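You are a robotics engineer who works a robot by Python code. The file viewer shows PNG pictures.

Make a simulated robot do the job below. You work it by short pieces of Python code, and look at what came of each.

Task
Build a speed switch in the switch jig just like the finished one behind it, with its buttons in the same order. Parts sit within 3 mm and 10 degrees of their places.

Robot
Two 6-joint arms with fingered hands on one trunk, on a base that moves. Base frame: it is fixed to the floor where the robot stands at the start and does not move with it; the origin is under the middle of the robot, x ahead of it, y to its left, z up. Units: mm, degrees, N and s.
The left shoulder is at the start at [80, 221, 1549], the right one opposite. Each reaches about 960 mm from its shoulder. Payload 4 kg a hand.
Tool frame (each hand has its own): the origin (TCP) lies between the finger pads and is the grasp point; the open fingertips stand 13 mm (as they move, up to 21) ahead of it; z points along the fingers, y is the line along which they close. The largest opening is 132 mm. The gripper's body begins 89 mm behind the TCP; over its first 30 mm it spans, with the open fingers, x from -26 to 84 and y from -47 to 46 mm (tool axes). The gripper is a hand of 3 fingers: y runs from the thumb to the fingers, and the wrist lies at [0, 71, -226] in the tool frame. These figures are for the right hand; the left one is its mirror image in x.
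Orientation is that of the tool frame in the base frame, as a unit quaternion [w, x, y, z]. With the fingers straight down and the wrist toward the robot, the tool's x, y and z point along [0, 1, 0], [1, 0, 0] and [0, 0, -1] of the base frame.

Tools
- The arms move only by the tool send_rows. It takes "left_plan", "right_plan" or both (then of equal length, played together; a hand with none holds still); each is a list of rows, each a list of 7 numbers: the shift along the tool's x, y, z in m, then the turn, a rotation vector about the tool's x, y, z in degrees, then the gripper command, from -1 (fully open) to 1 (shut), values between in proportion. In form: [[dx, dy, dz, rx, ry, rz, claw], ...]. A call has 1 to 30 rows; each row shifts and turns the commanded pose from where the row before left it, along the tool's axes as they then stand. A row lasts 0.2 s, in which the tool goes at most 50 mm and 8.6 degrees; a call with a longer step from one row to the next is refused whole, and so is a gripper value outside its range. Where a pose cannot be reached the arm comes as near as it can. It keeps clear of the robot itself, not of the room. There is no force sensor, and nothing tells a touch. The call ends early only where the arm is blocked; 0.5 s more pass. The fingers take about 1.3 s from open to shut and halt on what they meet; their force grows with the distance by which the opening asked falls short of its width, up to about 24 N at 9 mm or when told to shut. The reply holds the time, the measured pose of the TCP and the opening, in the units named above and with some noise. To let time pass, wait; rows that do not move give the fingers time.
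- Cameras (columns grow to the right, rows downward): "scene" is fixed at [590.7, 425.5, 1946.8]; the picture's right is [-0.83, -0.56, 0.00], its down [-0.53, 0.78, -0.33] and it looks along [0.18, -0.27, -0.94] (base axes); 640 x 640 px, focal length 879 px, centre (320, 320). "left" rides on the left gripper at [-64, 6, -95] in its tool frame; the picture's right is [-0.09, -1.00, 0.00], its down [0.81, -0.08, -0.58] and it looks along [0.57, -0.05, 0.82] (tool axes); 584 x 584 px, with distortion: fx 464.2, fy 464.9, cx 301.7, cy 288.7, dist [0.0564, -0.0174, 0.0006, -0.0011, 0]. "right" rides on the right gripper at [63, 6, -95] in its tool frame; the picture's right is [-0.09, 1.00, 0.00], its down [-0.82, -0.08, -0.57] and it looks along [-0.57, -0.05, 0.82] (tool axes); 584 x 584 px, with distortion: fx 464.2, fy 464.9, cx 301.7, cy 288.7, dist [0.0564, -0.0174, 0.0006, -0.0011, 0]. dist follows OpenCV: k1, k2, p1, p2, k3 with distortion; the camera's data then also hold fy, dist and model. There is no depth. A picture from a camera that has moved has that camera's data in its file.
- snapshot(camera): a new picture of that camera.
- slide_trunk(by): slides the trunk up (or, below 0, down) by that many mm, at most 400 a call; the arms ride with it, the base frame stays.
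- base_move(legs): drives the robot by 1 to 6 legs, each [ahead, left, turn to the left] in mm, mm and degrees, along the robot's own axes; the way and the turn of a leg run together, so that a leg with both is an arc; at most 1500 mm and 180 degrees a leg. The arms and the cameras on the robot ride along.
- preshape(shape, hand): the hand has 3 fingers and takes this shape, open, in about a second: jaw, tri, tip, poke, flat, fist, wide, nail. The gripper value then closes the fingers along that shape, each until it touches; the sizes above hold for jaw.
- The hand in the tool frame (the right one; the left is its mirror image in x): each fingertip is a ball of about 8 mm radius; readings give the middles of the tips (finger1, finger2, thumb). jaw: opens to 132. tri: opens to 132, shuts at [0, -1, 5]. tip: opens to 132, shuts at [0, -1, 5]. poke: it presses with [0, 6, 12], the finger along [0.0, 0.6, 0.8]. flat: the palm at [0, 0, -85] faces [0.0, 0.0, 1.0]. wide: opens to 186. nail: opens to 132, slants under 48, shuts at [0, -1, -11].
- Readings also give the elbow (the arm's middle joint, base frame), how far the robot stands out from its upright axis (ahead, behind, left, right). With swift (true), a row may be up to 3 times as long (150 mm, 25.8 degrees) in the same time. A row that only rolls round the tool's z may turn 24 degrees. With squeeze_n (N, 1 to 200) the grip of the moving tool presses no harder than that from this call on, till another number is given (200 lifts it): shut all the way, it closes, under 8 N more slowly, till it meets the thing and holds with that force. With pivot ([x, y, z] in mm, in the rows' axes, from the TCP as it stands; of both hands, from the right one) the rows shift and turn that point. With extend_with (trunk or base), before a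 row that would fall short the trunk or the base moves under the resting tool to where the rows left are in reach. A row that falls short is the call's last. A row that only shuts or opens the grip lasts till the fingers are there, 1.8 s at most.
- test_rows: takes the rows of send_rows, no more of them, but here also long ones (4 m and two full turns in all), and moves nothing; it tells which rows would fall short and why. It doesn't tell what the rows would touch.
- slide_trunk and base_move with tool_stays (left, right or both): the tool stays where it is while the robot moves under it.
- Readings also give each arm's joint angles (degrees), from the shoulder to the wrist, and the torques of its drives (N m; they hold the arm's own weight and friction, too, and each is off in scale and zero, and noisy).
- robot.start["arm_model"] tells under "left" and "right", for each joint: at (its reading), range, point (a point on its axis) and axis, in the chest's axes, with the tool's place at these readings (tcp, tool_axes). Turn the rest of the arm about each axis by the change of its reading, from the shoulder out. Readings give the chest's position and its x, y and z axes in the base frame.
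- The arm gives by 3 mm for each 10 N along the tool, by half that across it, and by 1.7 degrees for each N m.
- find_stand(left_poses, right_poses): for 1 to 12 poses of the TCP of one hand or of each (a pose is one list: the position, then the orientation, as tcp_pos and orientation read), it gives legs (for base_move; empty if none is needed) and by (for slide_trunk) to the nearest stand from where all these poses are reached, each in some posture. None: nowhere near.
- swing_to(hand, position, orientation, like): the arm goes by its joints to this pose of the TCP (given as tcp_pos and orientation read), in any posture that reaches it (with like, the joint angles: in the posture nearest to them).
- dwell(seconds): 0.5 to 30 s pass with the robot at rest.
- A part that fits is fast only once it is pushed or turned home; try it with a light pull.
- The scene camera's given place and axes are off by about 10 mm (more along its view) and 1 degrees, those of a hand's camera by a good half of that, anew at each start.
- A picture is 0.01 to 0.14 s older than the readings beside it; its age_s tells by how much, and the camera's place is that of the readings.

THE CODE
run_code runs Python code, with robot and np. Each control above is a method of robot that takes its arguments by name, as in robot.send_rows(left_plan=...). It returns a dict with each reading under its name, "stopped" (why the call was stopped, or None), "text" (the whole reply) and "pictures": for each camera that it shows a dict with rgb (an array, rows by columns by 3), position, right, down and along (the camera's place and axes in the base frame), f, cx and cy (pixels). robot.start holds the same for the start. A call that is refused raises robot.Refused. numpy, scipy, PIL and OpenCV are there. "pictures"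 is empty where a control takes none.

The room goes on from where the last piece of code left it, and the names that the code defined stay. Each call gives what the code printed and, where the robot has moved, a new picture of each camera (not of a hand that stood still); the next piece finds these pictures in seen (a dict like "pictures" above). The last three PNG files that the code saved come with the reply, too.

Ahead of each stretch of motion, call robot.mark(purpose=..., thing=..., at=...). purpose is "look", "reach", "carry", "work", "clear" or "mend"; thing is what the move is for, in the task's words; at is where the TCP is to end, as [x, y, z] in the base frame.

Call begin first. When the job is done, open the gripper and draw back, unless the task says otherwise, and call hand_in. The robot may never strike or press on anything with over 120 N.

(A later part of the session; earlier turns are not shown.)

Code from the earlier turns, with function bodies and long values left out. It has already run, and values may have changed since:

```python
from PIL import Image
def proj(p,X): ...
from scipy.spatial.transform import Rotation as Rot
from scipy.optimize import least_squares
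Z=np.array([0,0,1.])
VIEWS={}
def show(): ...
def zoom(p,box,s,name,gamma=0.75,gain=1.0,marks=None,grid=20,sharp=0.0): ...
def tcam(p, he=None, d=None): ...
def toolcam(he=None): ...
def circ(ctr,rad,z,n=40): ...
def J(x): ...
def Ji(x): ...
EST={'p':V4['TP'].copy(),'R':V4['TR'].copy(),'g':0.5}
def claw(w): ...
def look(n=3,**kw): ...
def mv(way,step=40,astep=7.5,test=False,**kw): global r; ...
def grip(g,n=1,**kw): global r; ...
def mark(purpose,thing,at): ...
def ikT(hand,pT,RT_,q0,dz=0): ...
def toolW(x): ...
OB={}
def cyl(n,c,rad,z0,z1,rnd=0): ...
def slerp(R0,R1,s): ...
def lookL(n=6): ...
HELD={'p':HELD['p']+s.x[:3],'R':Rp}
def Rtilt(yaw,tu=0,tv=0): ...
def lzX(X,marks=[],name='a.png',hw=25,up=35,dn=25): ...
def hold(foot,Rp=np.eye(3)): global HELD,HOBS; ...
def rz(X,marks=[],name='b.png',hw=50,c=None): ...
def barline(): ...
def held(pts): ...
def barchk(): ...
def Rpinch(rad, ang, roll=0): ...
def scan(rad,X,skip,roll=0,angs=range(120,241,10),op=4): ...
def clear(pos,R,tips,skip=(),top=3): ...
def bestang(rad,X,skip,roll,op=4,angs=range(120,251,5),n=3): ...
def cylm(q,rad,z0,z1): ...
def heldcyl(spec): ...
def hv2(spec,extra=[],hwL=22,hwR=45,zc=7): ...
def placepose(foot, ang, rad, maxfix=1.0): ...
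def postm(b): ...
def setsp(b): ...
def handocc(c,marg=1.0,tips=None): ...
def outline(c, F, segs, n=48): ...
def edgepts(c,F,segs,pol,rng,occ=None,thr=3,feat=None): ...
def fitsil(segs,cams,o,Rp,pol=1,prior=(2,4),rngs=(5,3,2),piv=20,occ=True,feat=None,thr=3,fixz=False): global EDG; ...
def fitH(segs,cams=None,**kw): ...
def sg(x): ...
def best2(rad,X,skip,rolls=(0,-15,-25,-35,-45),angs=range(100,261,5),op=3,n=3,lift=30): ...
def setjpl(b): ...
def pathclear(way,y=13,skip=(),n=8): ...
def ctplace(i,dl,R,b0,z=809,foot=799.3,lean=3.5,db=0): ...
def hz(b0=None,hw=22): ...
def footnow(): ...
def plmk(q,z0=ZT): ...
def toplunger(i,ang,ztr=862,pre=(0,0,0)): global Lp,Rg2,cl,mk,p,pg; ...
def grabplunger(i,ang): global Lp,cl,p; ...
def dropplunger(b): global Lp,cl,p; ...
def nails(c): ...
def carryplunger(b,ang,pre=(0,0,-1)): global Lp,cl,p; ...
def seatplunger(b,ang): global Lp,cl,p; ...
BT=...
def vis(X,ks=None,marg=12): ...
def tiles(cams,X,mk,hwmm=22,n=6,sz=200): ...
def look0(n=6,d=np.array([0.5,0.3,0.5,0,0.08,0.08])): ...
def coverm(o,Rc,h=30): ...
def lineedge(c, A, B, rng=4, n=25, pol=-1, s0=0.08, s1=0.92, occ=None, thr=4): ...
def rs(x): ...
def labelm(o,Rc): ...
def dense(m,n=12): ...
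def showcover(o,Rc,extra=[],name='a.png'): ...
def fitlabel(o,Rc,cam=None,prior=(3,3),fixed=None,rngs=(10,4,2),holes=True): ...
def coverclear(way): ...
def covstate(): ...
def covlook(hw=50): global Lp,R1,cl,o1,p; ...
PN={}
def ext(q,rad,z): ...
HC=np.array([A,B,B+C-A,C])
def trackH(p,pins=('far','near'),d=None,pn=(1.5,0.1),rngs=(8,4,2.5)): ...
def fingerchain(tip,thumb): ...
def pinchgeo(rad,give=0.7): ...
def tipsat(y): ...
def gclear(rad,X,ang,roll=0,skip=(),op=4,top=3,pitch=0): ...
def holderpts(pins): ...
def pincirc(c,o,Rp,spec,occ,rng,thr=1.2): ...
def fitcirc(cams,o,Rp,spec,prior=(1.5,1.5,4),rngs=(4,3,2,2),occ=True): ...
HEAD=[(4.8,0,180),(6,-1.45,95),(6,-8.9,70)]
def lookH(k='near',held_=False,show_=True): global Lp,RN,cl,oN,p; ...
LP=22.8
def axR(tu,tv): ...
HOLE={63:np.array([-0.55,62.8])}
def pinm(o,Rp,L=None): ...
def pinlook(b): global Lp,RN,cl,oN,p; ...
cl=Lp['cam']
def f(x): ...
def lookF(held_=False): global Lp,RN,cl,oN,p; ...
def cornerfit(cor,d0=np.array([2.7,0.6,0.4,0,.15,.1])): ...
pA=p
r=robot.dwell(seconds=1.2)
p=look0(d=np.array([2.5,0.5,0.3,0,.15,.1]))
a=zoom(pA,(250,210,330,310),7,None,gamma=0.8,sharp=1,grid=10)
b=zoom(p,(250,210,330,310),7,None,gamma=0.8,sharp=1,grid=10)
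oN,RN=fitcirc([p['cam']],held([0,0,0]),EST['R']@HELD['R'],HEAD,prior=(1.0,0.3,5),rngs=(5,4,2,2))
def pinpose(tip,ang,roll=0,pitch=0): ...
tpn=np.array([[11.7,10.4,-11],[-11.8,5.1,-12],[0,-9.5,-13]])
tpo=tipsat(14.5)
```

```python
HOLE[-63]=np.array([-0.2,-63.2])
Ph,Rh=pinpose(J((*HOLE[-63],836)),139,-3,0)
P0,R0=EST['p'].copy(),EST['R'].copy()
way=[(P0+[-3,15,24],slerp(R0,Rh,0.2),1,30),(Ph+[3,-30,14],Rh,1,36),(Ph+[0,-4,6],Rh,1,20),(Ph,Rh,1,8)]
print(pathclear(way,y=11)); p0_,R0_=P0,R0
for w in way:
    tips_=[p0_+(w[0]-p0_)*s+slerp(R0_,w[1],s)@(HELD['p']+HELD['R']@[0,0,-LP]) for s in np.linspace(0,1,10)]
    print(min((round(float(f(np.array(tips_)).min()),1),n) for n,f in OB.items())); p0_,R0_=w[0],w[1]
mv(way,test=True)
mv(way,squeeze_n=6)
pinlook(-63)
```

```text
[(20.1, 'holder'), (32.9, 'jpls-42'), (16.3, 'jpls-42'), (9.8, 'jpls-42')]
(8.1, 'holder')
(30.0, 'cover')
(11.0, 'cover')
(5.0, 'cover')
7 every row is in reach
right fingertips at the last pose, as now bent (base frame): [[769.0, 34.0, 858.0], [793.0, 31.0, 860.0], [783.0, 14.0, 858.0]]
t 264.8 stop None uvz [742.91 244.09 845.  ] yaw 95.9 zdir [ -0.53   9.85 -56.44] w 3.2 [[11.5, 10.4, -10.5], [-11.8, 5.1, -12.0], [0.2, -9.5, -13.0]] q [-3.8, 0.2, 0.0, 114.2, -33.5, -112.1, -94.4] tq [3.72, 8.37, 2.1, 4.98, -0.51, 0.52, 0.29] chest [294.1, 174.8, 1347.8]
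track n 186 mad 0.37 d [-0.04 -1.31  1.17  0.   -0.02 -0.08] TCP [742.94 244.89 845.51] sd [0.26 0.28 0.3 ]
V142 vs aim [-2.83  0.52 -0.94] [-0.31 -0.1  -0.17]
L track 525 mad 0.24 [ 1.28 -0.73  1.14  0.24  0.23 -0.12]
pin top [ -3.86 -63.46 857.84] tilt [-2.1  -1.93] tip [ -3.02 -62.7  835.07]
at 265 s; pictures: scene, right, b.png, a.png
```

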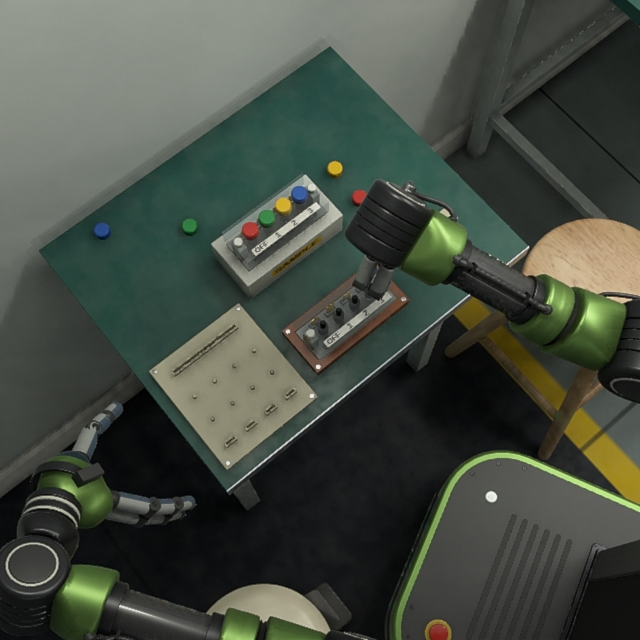

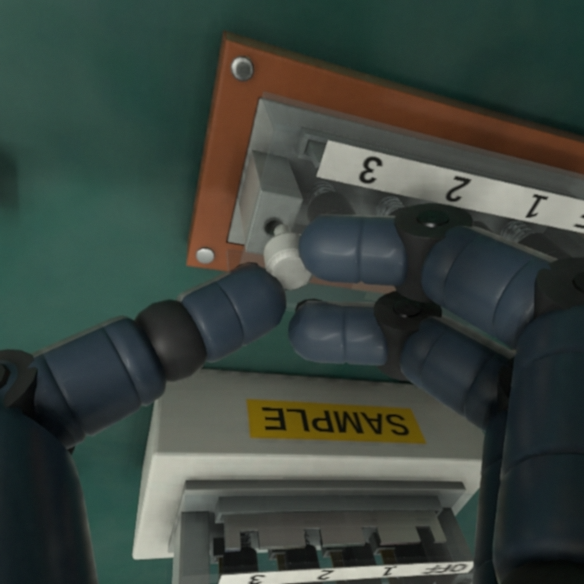

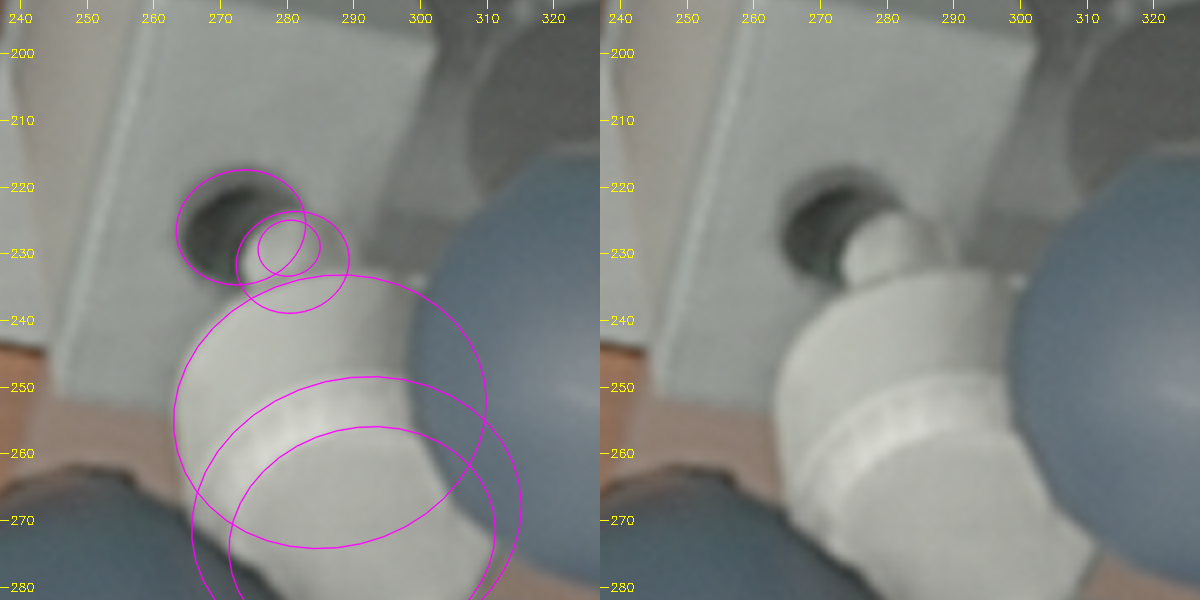

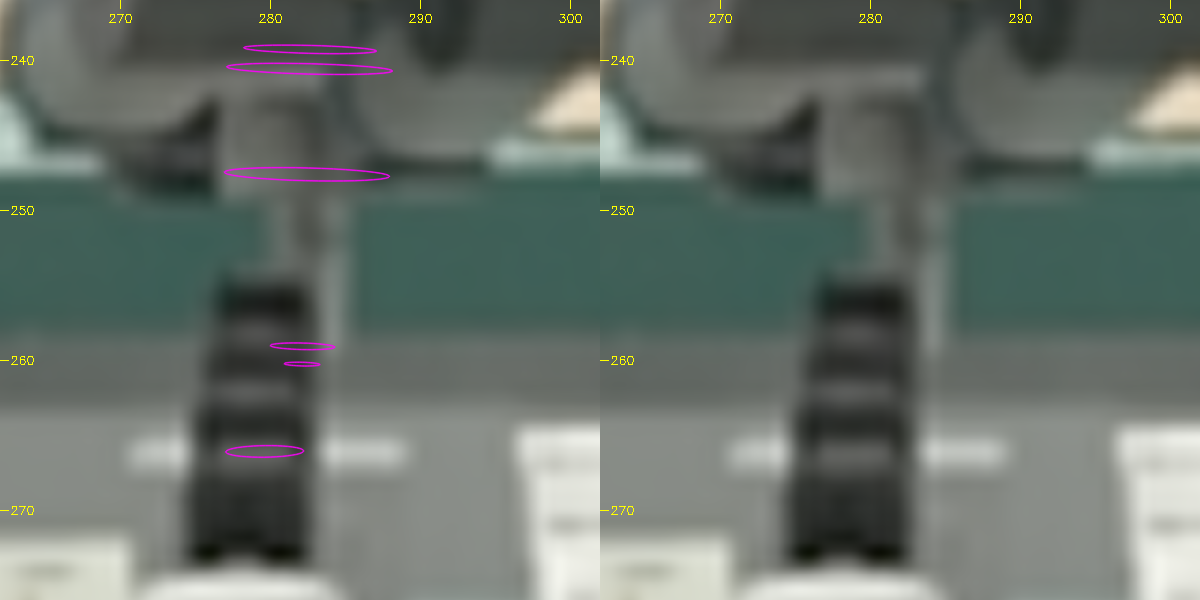

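```python
oN,RN=held([0,0,0]),EST['R']@HELD['R']; hold(oN+[-0.25,0.1,0],RN); HOLE[-63]=np.array([-0.25,-63.0])
mv([(EST['p']+[3.0,-0.4,-2.3],EST['R'],1,2)],squeeze_n=6)
pinlook(-63)
```

```text
t 265.5 stop None uvz [746.81 244.29 844.5 ] yaw 95.9 zdir [ -0.57   9.96 -56.43] w 2.1 [[12.9, 9.8, -11.0], [-11.8, 5.1, -12.0], [0.2, -11.4, -11.7]] q [-3.4, 0.5, 0.0, 113.6, -33.3, -111.6, -94.6] tq [4.01, 9.28, 0.9, 4.53, -0.69, 0.38, 0.35] chest [294.1, 174.8, 1347.8]
track n 182 mad 0.30 d [ 0.11 -0.3   0.27  0.02  0.01 -0.06] TCP [746.18 244.28 844.47] sd [0.25 0.27 0.27]
V143 vs aim [ 0.24 -0.21  1.26] [ 0.1   0.1  -0.03]
L track 530 mad 0.25 [ 1.26 -0.75  1.12  0.22  0.25 -0.12]
pin top [ -0.86 -64.01 856.81] tilt [-2.   -2.03] tip [ -0.05 -63.21 834.03]
at 265 s; pictures: scene, right, b.png, a.png
```

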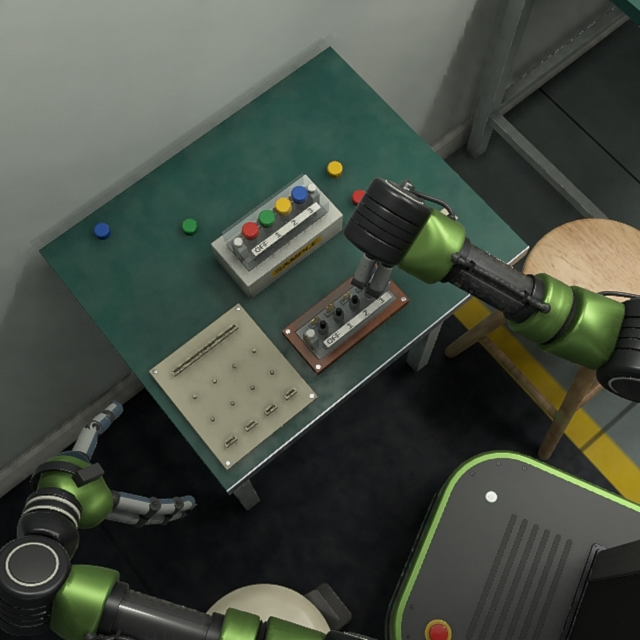

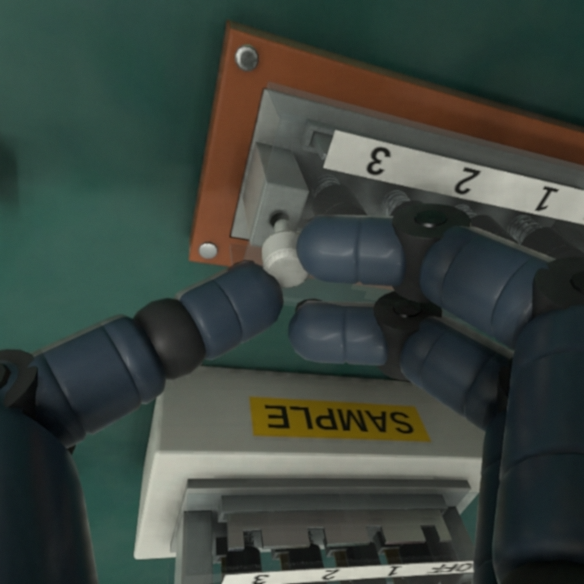

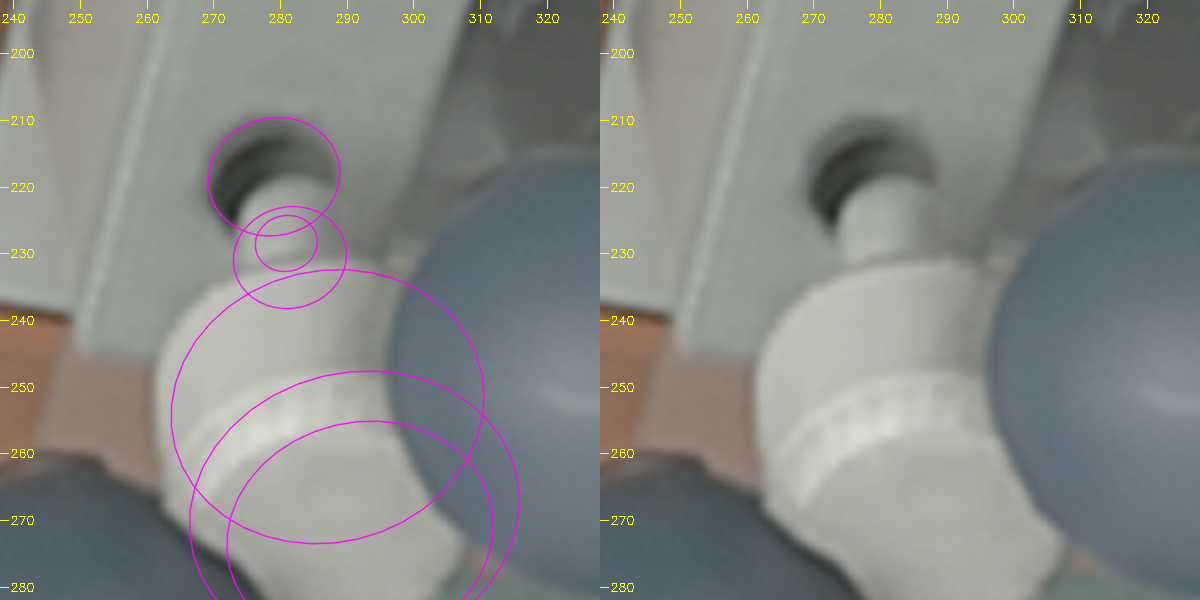

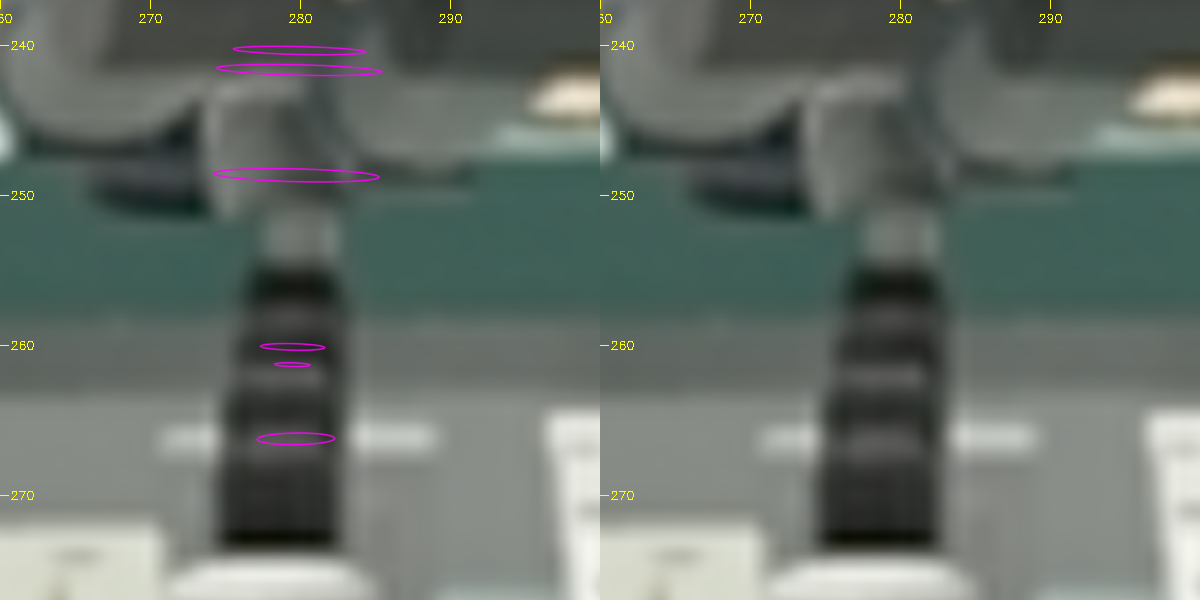

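```python
c=p['cam']; o0,R0p=held([0,0,0]),EST['R']@HELD['R']
oN,RN=fitcirc([c],o0+[0.5,-0.5,-0.7],axR(2,-4),HEAD,prior=(1.0,0.7,5),rngs=(5,4,2,2)); print(Ji(oN),np.degrees(RN[:2,2]),Ji(oN-RN[:,2]*LP),proj(c,oN-RN[:,2]*LP))
E_=pincirc(c,oN,RN,HEAD,handocc(c,0.2),2)
def f(x):
    R=axR(x[3],x[4]); o=x[:3]
    e=((proj(c,np.array([k[0] for k in E_])@R.T+o)-np.array([k[2] for k in E_]))*np.array([k[1] for k in E_])).sum(1)/0.7
    t=(proj(c,o-R[:,2]*LP)-[281.7,222.5])/0.3
    l1=(583-proj(cl,o-R[:,2]*13)[0]-280.1+0.15)/0.2
    l2=(583-proj(cl,o-R[:,2]*9)[1]-250.0)/0.7
    return np.r_[e,t,l1,l2]
s=least_squares(f,np.r_[oN,np.degrees(RN[:2,2])],loss='soft_l1'); oN,RN=s.x[:3],axR(*s.x[3:]); print(Ji(oN),s.x[3:],'tip',Ji(oN-RN[:,2]*LP),s.fun[-4:],np.median(np.abs(s.fun)))
mk=pinm(oN,RN)+[J(circ(HOLE[-63],2.85,828.6))]
rz(oN-RN[:,2]*10,mk,hw=50); lzX(oN-RN[:,2]*14,mk,name='a.png',hw=20,up=20,dn=20)
```

```text
circ n [32] mad 0.41 x [ 0.59 -0.11 -0.95 -0.05  2.64] sd [0.31 0.19 0.51 0.98 1.06]
[  0.23 -64.63 855.16] [ 4.63 -3.94] [ -1.6  -63.05 832.49] [282.08 220.98]
[  0.25 -64.63 855.14] [ 3.53 -4.01] tip [ -1.15 -63.03 832.43] [-0.04 -0.55 -0.65  0.17] 0.5283099570516843
at 265 s; pictures: b.png, a.png
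```

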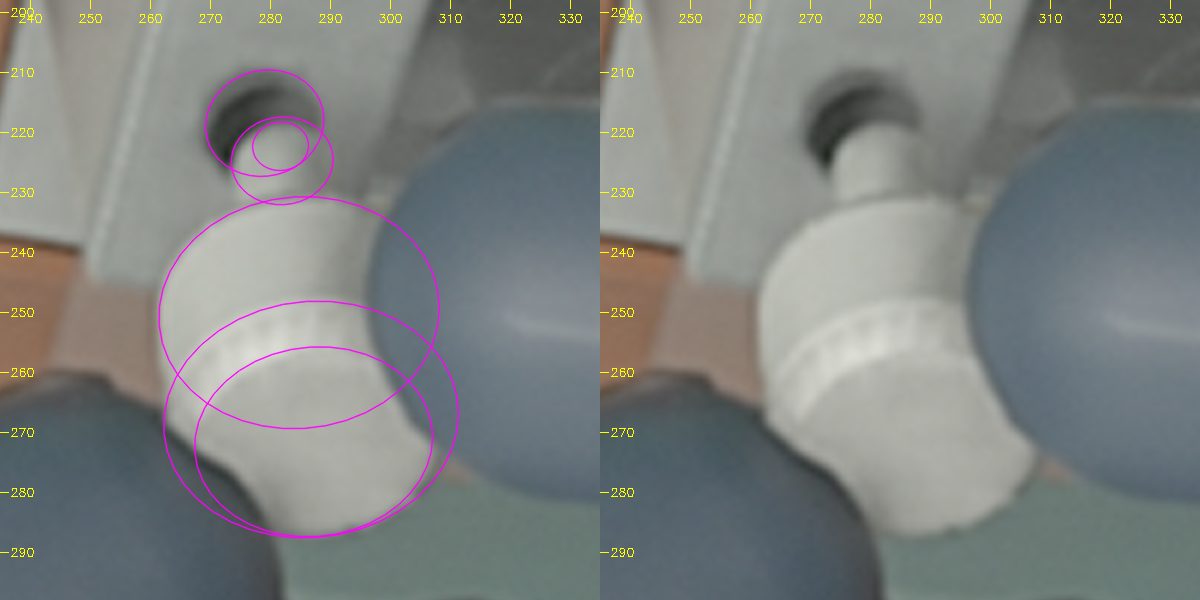

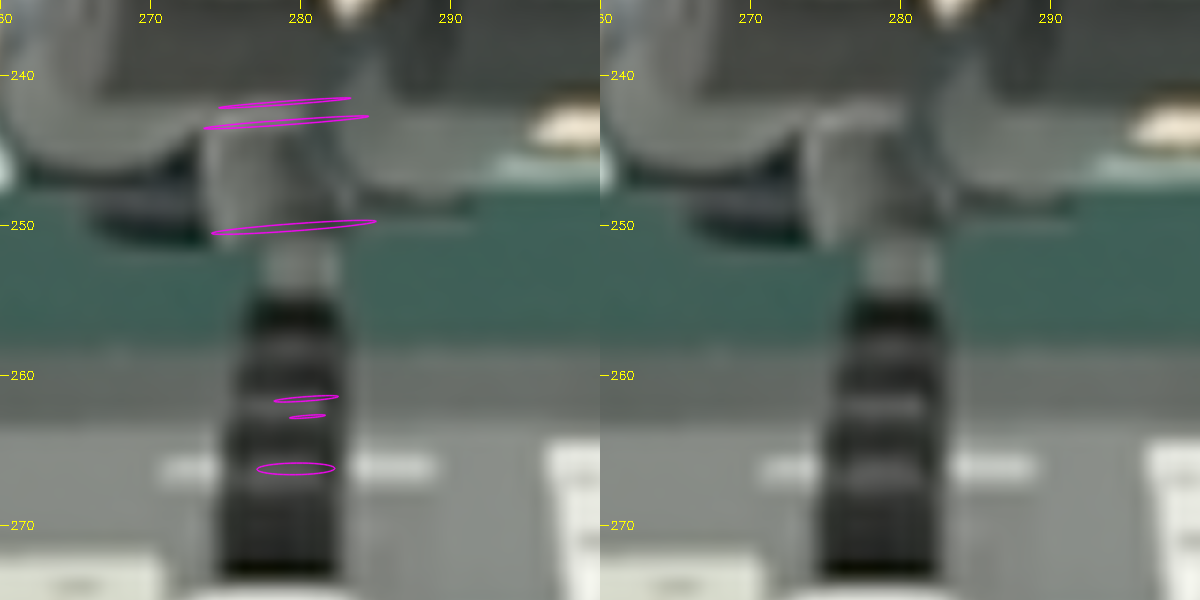

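```python
hold(oN,RN)
mv([(EST['p']+[0.8,0,-1.2],EST['R'],1,2),(EST['p']+[0.7,0.15,-5.5],EST['R'],1,2.2)])
pinlook(-63)
```

```text
t 266.3 stop None uvz [747.82 245.11 839.5 ] yaw 96.0 zdir [ -0.47   9.99 -56.42] w 2.3 [[12.3, 10.7, -10.9], [-11.8, 5.1, -12.0], [0.2, -11.4, -11.7]] q [-3.3, 0.4, 0.0, 112.8, -33.1, -110.8, -94.1] tq [3.61, 7.25, 1.41, 5.64, -0.76, 0.36, 0.28] chest [294.0, 175.0, 1347.8]
track n 179 mad 0.46 d [ 1.71 -1.21  1.36 -0.07 -0.09 -0.05] TCP [747.95 245.14 839.46] sd [0.26 0.29 0.27]
V144 vs aim [1.07 0.72 0.48] [-0.2  -0.1   0.03]
L track 528 mad 0.25 [ 1.42 -0.78  1.16  0.23  0.26 -0.13]
pin top [  2.01 -63.74 850.12] tilt [ 3.43 -3.8 ] tip [  0.65 -62.22 827.42]
at 266 s; pictures: scene, right, b.png, a.png
```

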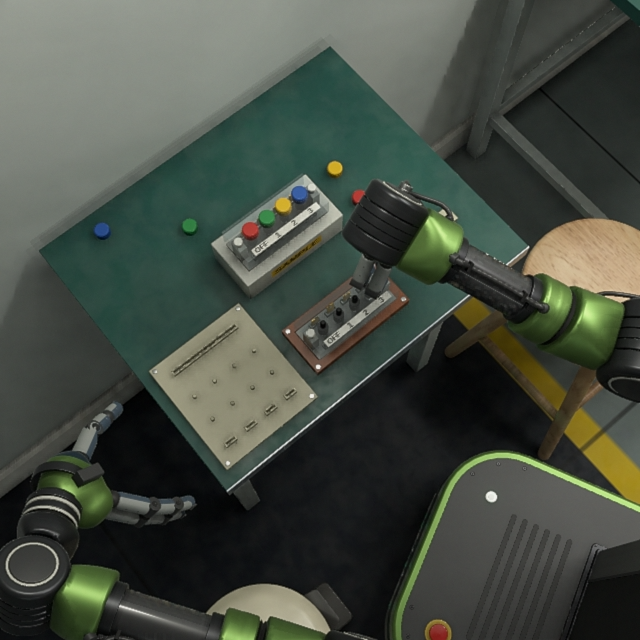

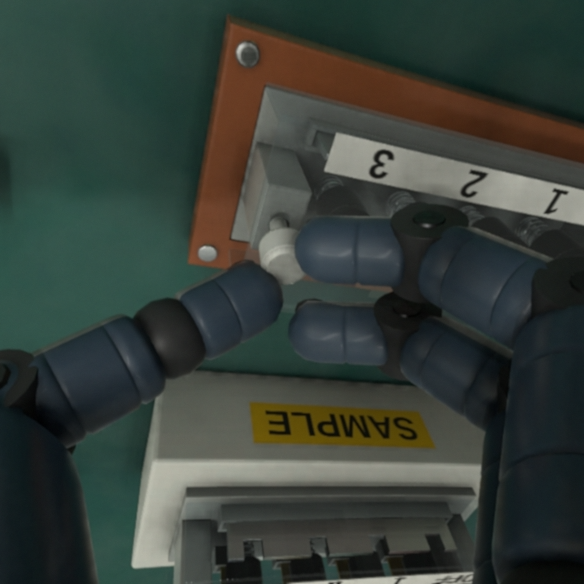

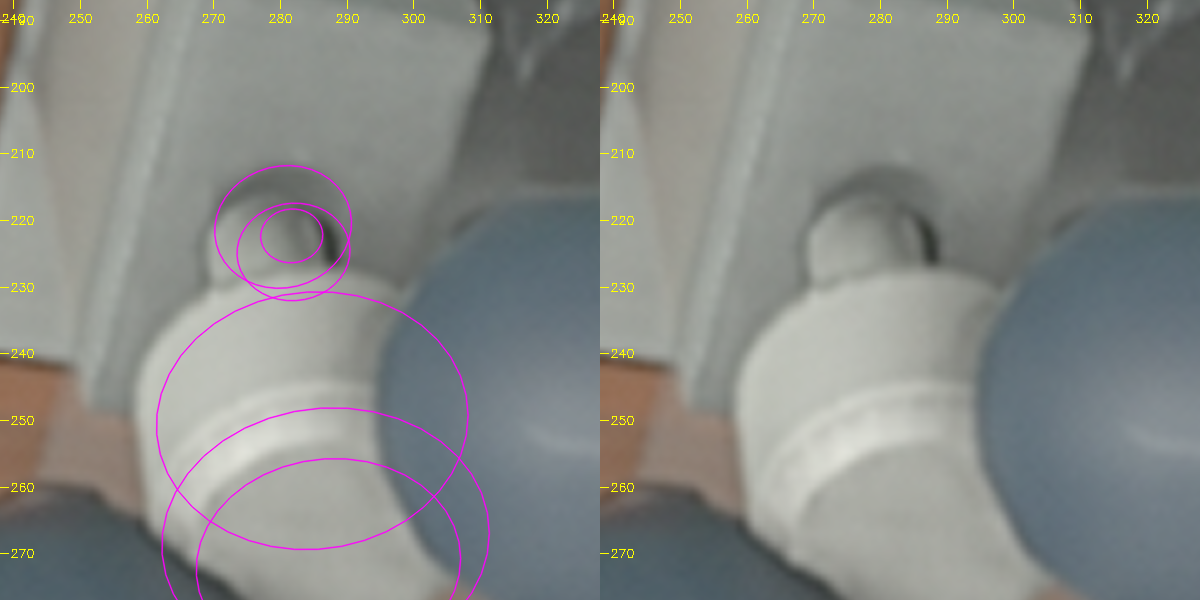

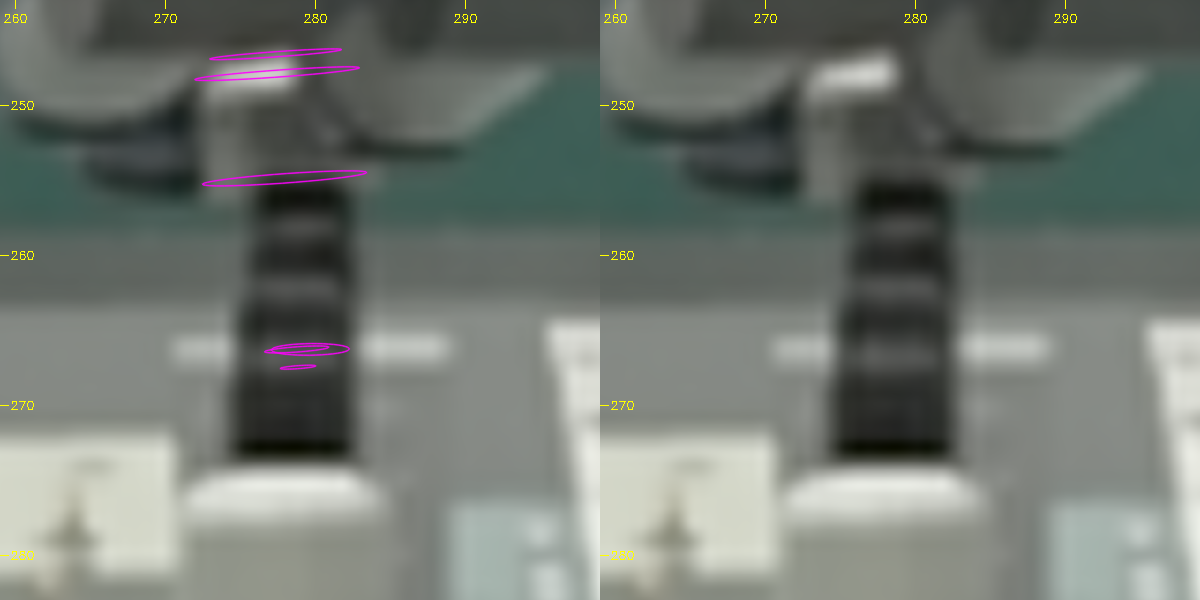

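```python
P1=EST['p']+[-1.3,0.2,-2.0]
print(clear(P1,EST['R'],np.array(r['right_fingertips']),top=2),clear(P1,EST['R'],tipsat(14.5),top=2))
mv([(P1,EST['R'],1,1.5)])
mark('clear','pin',P1+[0,0,6])
grip(claw(13),squeeze_n=6)
p=look(); Lp=lookL(); cl=Lp['cam']
Xh=J((-0.25,-63,839.9)); mk=pinm(Xh,np.eye(3))[:3]
rz(Xh,mk,hw=60); lzX(Xh,mk,name='a.png',hw=20,up=20,dn=20)
```

```text
[(4.6, 'jpls-42'), (7.0, 'cover')] [(3.4, 'jpls-42'), (6.6, 'cover')]
t 267.1 stop None uvz [746.71 244.27 836.3 ] yaw 95.9 zdir [ -0.57   9.96 -56.43] w 2.2 [[11.5, 10.4, -9.9], [-11.8, 5.1, -12.0], [-0.1, -10.5, -12.7]] q [-3.4, 0.1, 0.0, 112.6, -33.1, -110.5, -93.8] tq [3.58, 7.54, 1.78, 4.89, -0.67, 0.32, 0.14] chest [294.1, 174.9, 1347.8]
t 268.2 stop None uvz [746.67 244.05 836.1 ] yaw 96.0 zdir [ -0.58   9.96 -56.43] w 12.0 [[12.2, 14.8, -10.0], [-12.4, 14.9, -10.7], [-0.1, -14.9, -11.9]] q [-3.4, 0.1, 0.0, 112.7, -33.1, -110.5, -93.8] tq [2.99, 9.35, 1.41, 5.08, -0.7, 0.33, 0.27] chest [294.0, 174.8, 1347.8]
track n 168 mad 0.27 d [ 1.09  0.22  0.51  0.1  -0.08 -0.24] TCP [746.23 244.05 836.05] sd [0.25 0.28 0.27]
V145 vs aim [-0.42 -1.3  -1.4 ] [ 0.29  0.02 -0.07]
L track 522 mad 0.26 [ 1.4  -0.7   1.09  0.21  0.26 -0.13]
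at 268 s; pictures: scene, right, b.png, a.png
```

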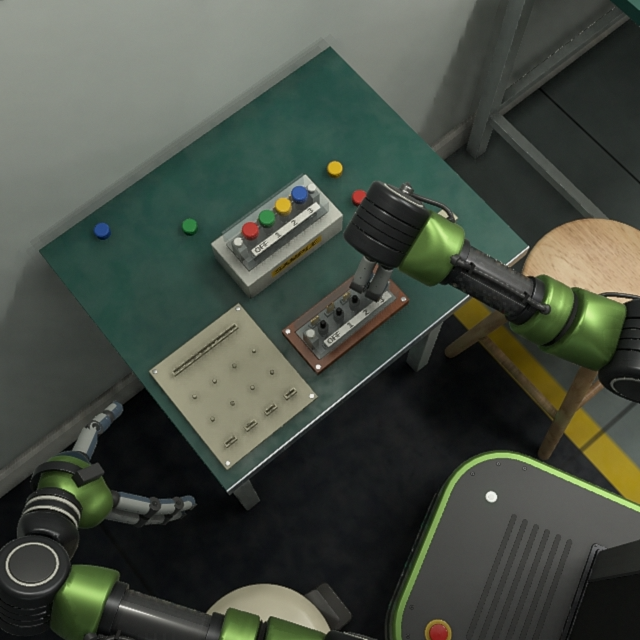

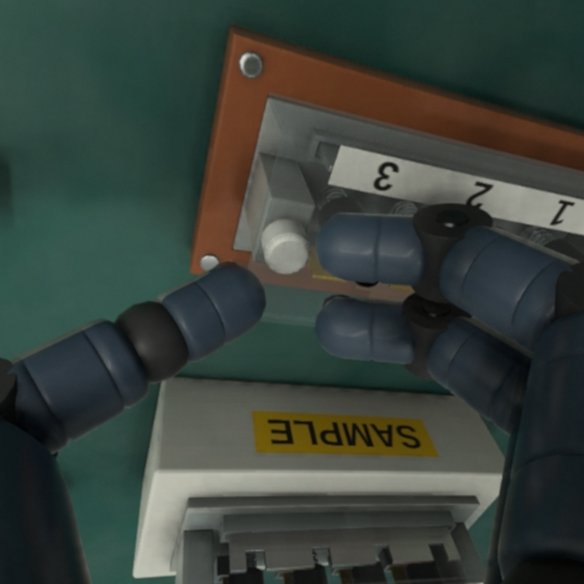

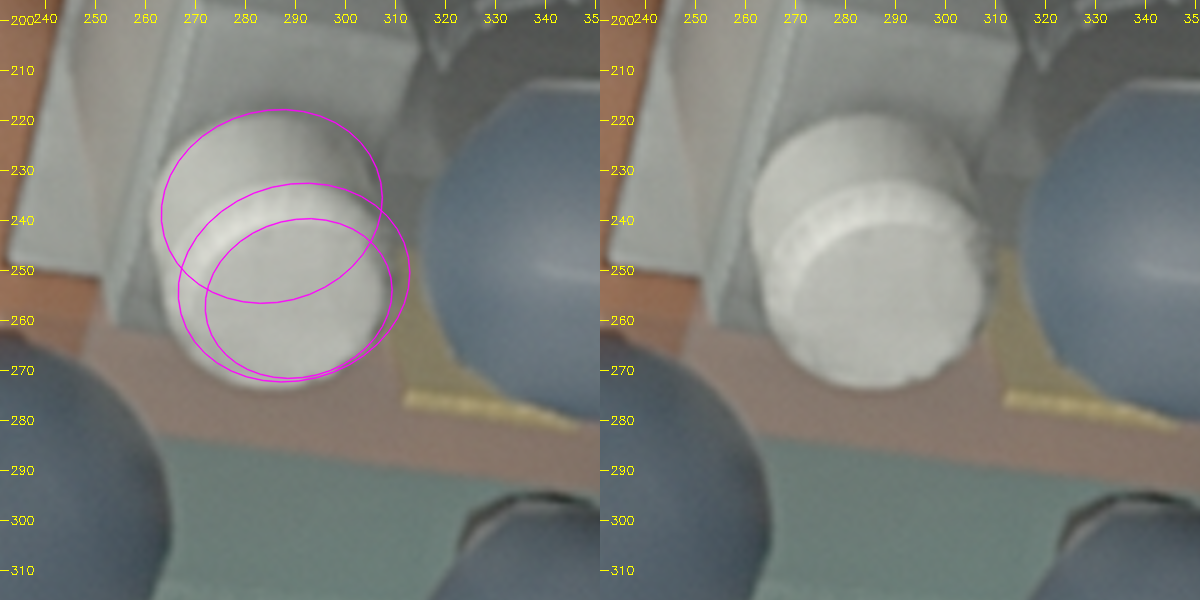

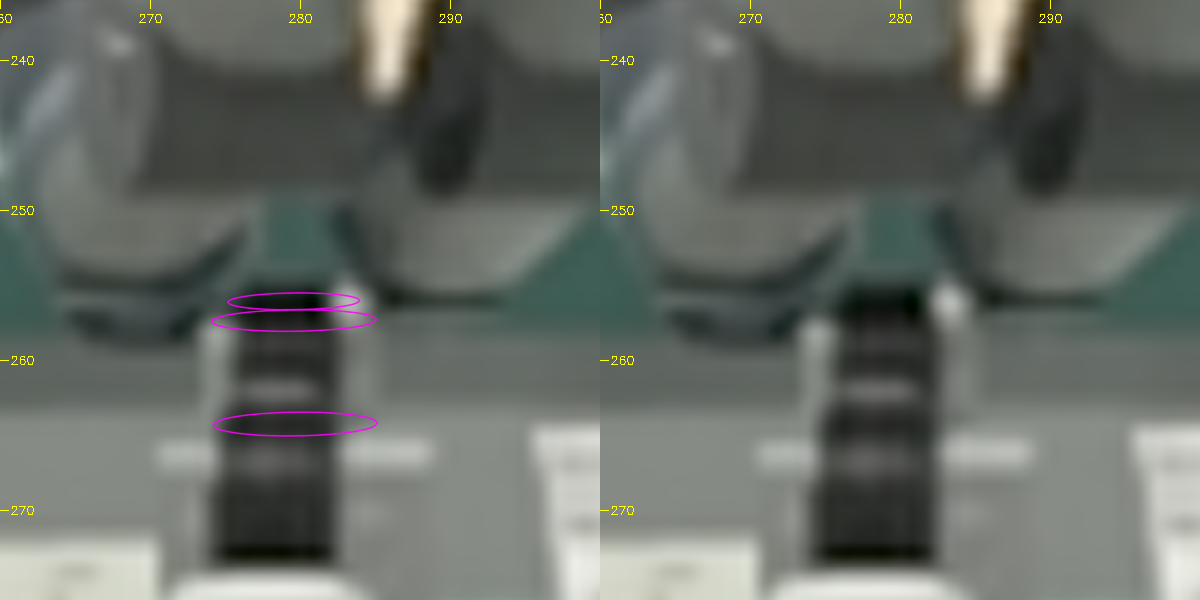

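```python
oN,RN=fitcirc([p['cam']],Xh,np.eye(3),HEAD,prior=(1.0,0.3,4),rngs=(5,4,2,2)); print(Ji(oN),np.degrees(RN[:2,2]))
cyl('jpin-63',oN[:2],6,830,840)
PT=np.array([12,10.3,-2.2]); Rq=EST['R'].copy(); Pq=np.r_[oN[:2],840]-Rq@PT; tp=np.array([[12,14.8,-10.8],[-12,14.8,-10.8],[0,-15,-11.9]])
print(Pq-EST['p'],toolW(PT))
way=[(EST['p']+[0,0,6],Rq,claw(13),6),(Pq+[0,0,5],Rq,claw(13),8),(Pq+[0,0,-1],Rq,claw(13),3),(Pq+[0,0,-4.5],Rq,claw(13),1.8)]
print(pathclear(way,y=14.8)); print(clear(Pq-[0,0,2],Rq,tp,top=4))
```

```text
circ n [56] mad 0.32 x [ 0.01 -0.81  0.67  0.33 -2.35] sd [0.25 0.15 0.44 0.83 0.75]
[ -0.25 -63.81 840.57] [-2.35 -0.33]
[ 9.04 -8.25  0.75] [731.28 248.65 839.25]
[(2.2, 'jpls-42'), (5.4, 'jpin-63'), (-0.6, 'jpin-63'), (-3.8, 'jpin-63')]
[(-2.0, 'jpin-63'), (3.0, 'jpls-42'), (6.8, 'cover'), (9.2, 'pillarR')]
at 268 s; pictures: none, as the robot has not moved
```

```python
mark('work','pin',Pq)
mv(way)
p=look(); Lp=lookL(); cl=Lp['cam']
print('press pt',Ji(toolW(PT)))
mk=pinm(Xh,np.eye(3))[:3]
rz(Xh,mk,hw=70); lzX(Xh,mk,name='a.png',hw=20,up=20,dn=20)
```

```text
t 270.0 stop None uvz [755.75 237.65 835.8 ] yaw 95.9 zdir [ -0.57   9.96 -56.43] w 13.1 [[12.3, 15.4, -10.6], [-12.4, 14.9, -10.7], [-0.1, -14.9, -11.9]] q [-1.6, 0.7, 0.0, 111.7, -32.8, -109.4, -95.0] tq [3.99, 7.6, 1.69, 3.43, -0.78, 0.51, 0.3] chest [293.6, 176.0, 1349.8]
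track n 149 mad 0.29 d [ 0.65  0.06  0.83  0.04 -0.07  0.  ] TCP [754.88 236.64 835.38] sd [0.26 0.28 0.29]
V146 vs aim [-0.39  0.85  3.08] [-0.03 -0.02  0.11]
L track 529 mad 0.24 [ 1.59 -1.33  0.9   0.16  0.21 -0.11]
press pt [ -0.64 -62.98 838.57]
at 270 s; pictures: scene, right, b.png, a.png
```

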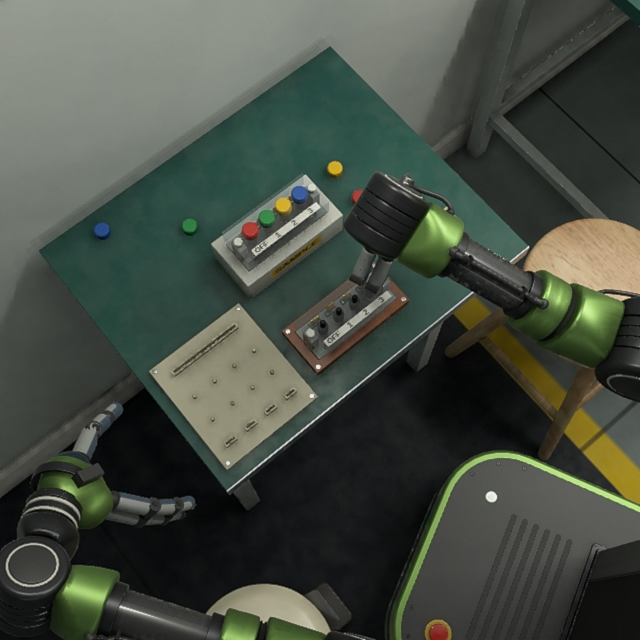

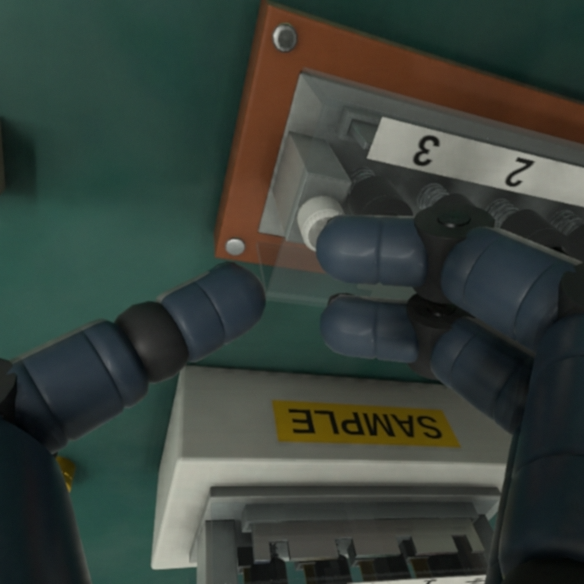

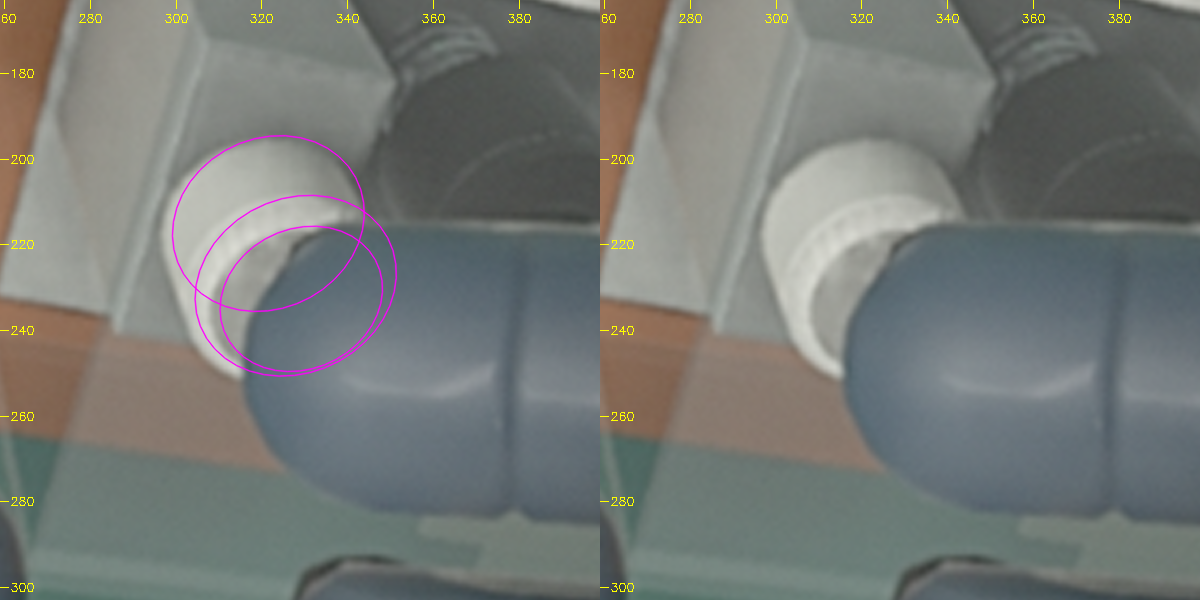

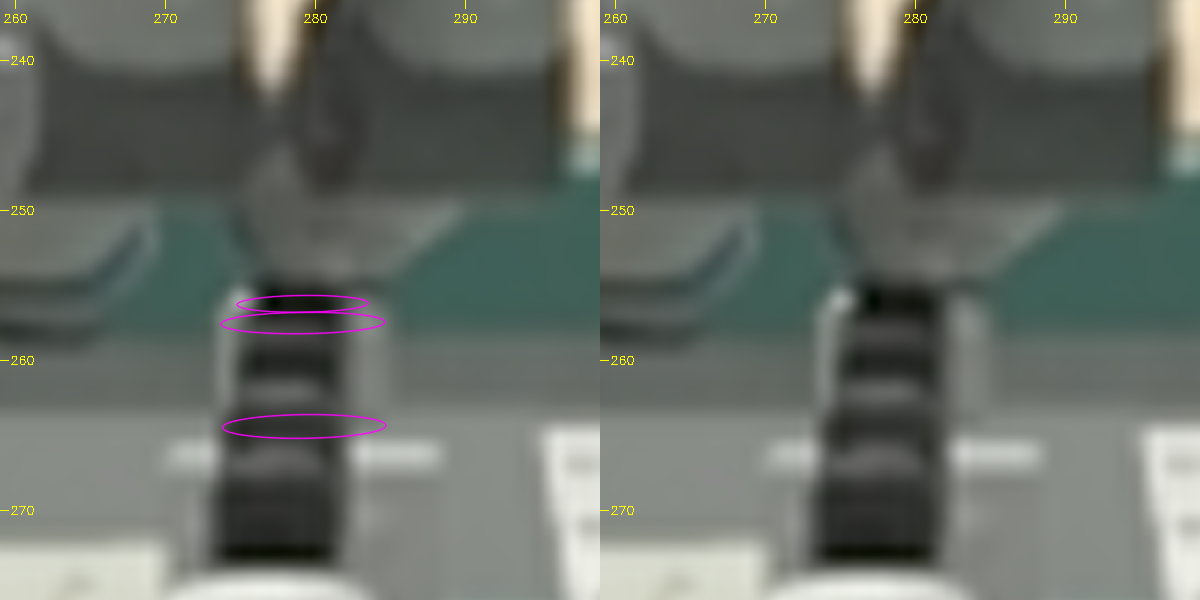

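```python
print(BT)
def butm(X,h=14,R=np.eye(3)): return [np.array(m)@R.T+np.array(X) for m in (circ((0,0),11,-1.2),circ((0,0),11,-h))]
ims=[]
for k in ('V114','V122','V137','V140'):
    c=VIEWS[k]['cam']; row=[]
    for n in ('red','yellow'):
        X=np.r_[BT[n][:2],793.7]; u0,v0=proj(c,X-[0,0,6]); 
        row.append(zoom(c,(u0-42,v0-42,u0+42.01,v0+42.01),300/84,None,grid=0,gamma=0.7,sharp=.8,marks=[proj(c,m) for m in butm(X,12)])[:300,:300][::-1,::-1])
    ims.append(np.vstack(row))
Image.fromarray(np.hstack(ims)).save('a.png')
for n in BT: print(n,vis(np.r_[BT[n][:2],793.7]))
```

```text
{'blue': array([1063.8 ,  493.77,  795.  ]), 'green': array([988.39, 391.62, 795.  ]), 'yellow': array([928.4 , 169.38, 795.  ]), 'red': array([868.65, 171.53, 795.  ])}
blue ['V1', 'V2', 'V46', 'V47', 'V48', 'V61', 'V62', 'V63', 'V85', 'V86', 'V87', 'V88', 'V94', 'V98', 'V100', 'V101']
green ['V1', 'V2', 'V46', 'V47', 'V48', 'V60', 'V61', 'V62', 'V63', 'V75', 'V101', 'V102', 'V103', 'V113', 'V142', 'V143', 'V144', 'V145', 'V146']
yellow ['V1', 'V2', 'V114', 'V115', 'V116', 'V117', 'V118', 'V119', 'V120', 'V121', 'V122', 'V123', 'V124', 'V125', 'V126', 'V127', 'V137', 'V138', 'V139', 'V140', 'V141']
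red ['V1', 'V2', 'V114', 'V115', 'V116', 'V117', 'V118', 'V119', 'V120', 'V121', 'V122', 'V123', 'V124', 'V125', 'V126', 'V127', 'V137', 'V138', 'V139', 'V140', 'V141']
at 270 s; pictures: a.png
```

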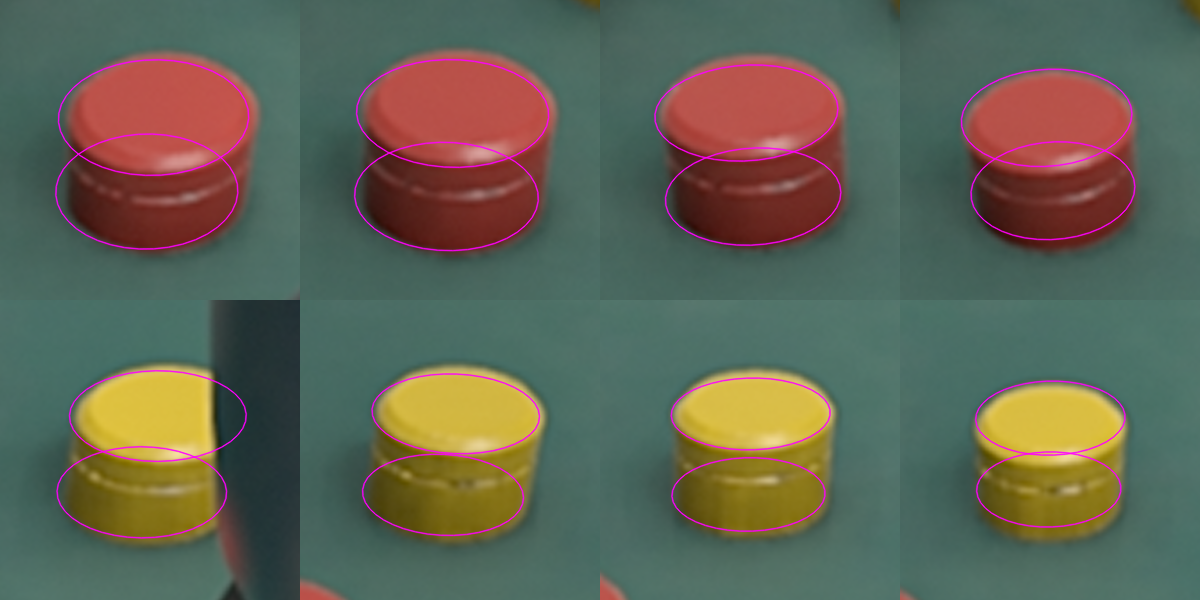

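```python
from scipy.ndimage import gaussian_filter
FEAT={'red':lambda a:(a[...,0]-a[...,1])/(a.sum(2)+30)*200,'yellow':lambda a:(a[...,0]-a[...,2])/(a.sum(2)+30)*200,'blue':lambda a:(a[...,2]-a[...,1])/(a.sum(2)+30)*300,'green':lambda a:(a[...,1]-a[...,2])/(a.sum(2)+30)*400}
for h in (12.5,13,13.5,14):
  BSEG=[(11,0,11,h-1.3),(11,h-1.3,9.7,h)]
  for n in ('red','yellow'):
    o,_=fitsil(BSEG,[VIEWS[k]['cam'] for k in ('V114','V115','V122','V123','V137')],np.r_[BT[n][:2],781.7],np.eye(3),pol=-1,prior=(2,0.01),occ=False,feat=FEAT[n],thr=2); print(h,n,o)
print(r['chest position'],[k for k in r if 'elbow' in k],r['right_elbow'] if 'right_elbow' in r else None)
q0=r['right_joint angles']
for dz in (0,-100,-150,-200,-250):
    out=[]
    for yaw,tu,tv in ((180,0,0),(195,0,0),(210,0,0),(195,-5,-3),(210,-5,-3),(195,-8,-4)):
        q,e=ikT('right',[1064,493,780+22],Rtilt(yaw,tu,tv),q0,dz); out.append((round(e),int(q[3]),int(q[5]),int(q[6])))
    print(dz,out)
```

```text
sil n [35, 35, 37, 37, 37] mad 0.25 x [ 2.36 -0.   -1.68  0.   -0.  ] sd [0.27 0.13 0.23 0.01 0.01]
12.5 red [871.   171.53 780.02]
sil n [32, 32, 44, 46, 46] mad 0.24 x [-0.52 -1.   -0.19  0.   -0.  ] sd [0.33 0.12 0.19 0.01 0.01]
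12.5 yellow [927.88 168.38 781.51]
sil n [36, 37, 38, 39, 39] mad 0.25 x [ 2.37  0.01 -1.69  0.   -0.  ] sd [0.26 0.12 0.22 0.01 0.01]
13 red [871.02 171.55 780.01]
sil n [33, 32, 45, 48, 46] mad 0.23 x [ 0.26 -0.75 -0.73  0.   -0.  ] sd [0.31 0.11 0.18 0.01 0.01]
13 yellow [928.66 168.64 780.97]
sil n [37, 37, 39, 39, 39] mad 0.25 x [ 2.33 -0.01 -1.65  0.   -0.  ] sd [0.26 0.12 0.22 0.01 0.01]
13.5 red [870.97 171.52 780.05]
sil n [33, 32, 46, 48, 48] mad 0.22 x [ 1.23 -0.42 -1.41  0.   -0.  ] sd [0.3  0.11 0.17 0.01 0.01]
13.5 yellow [929.63 168.96 780.29]
sil n [37, 38, 39, 41, 40] mad 0.24 x [ 2.29 -0.02 -1.63  0.   -0.  ] sd [0.26 0.12 0.22 0.01 0.01]
14 red [870.94 171.51 780.07]
sil n [34, 33, 46, 49, 48] mad 0.24 x [ 2.22 -0.09 -2.08  0.    0.  ] sd [0.31 0.11 0.18 0.01 0.01]
14 yellow [930.63 169.29 779.62]
[293.6, 176.0, 1349.8] ['left_elbow', 'right_elbow'] [446.0, -22.8, 974.8]
0 [(60, 12, -36, -123), (54, 12, -29, -146), (52, 11, -25, -171), (40, 12, -24, -140), (38, 11, -20, -171), (34, 12, -22, -135)]
-100 [(29, 12, -45, -130), (22, 12, -39, -151), (24, 8, -34, -171), (7, 12, -34, -148), (10, 4, -27, -171), (0, 19, -35, -147)]
-150 [(17, 12, -49, -133), (11, 12, -44, -153), (17, 4, -37, -171), (0, 27, -46, -154), (11, 2, -31, -171), (0, 36, -47, -154)]
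-200 [(9, 12, -53, -136), (3, 12, -48, -155), (15, 2, -40, -171), (0, 37, -55, -157), (20, 36, -52, -171), (0, 44, -55, -157)]
-250 [(4, 12, -58, -138), (0, 23, -58, -158), (18, 2, -45, -171), (0, 42, -61, -159), (23, 42, -59, -171), (0, 48, -61, -159)]
at 270 s; pictures: none, as the robot has not moved
```

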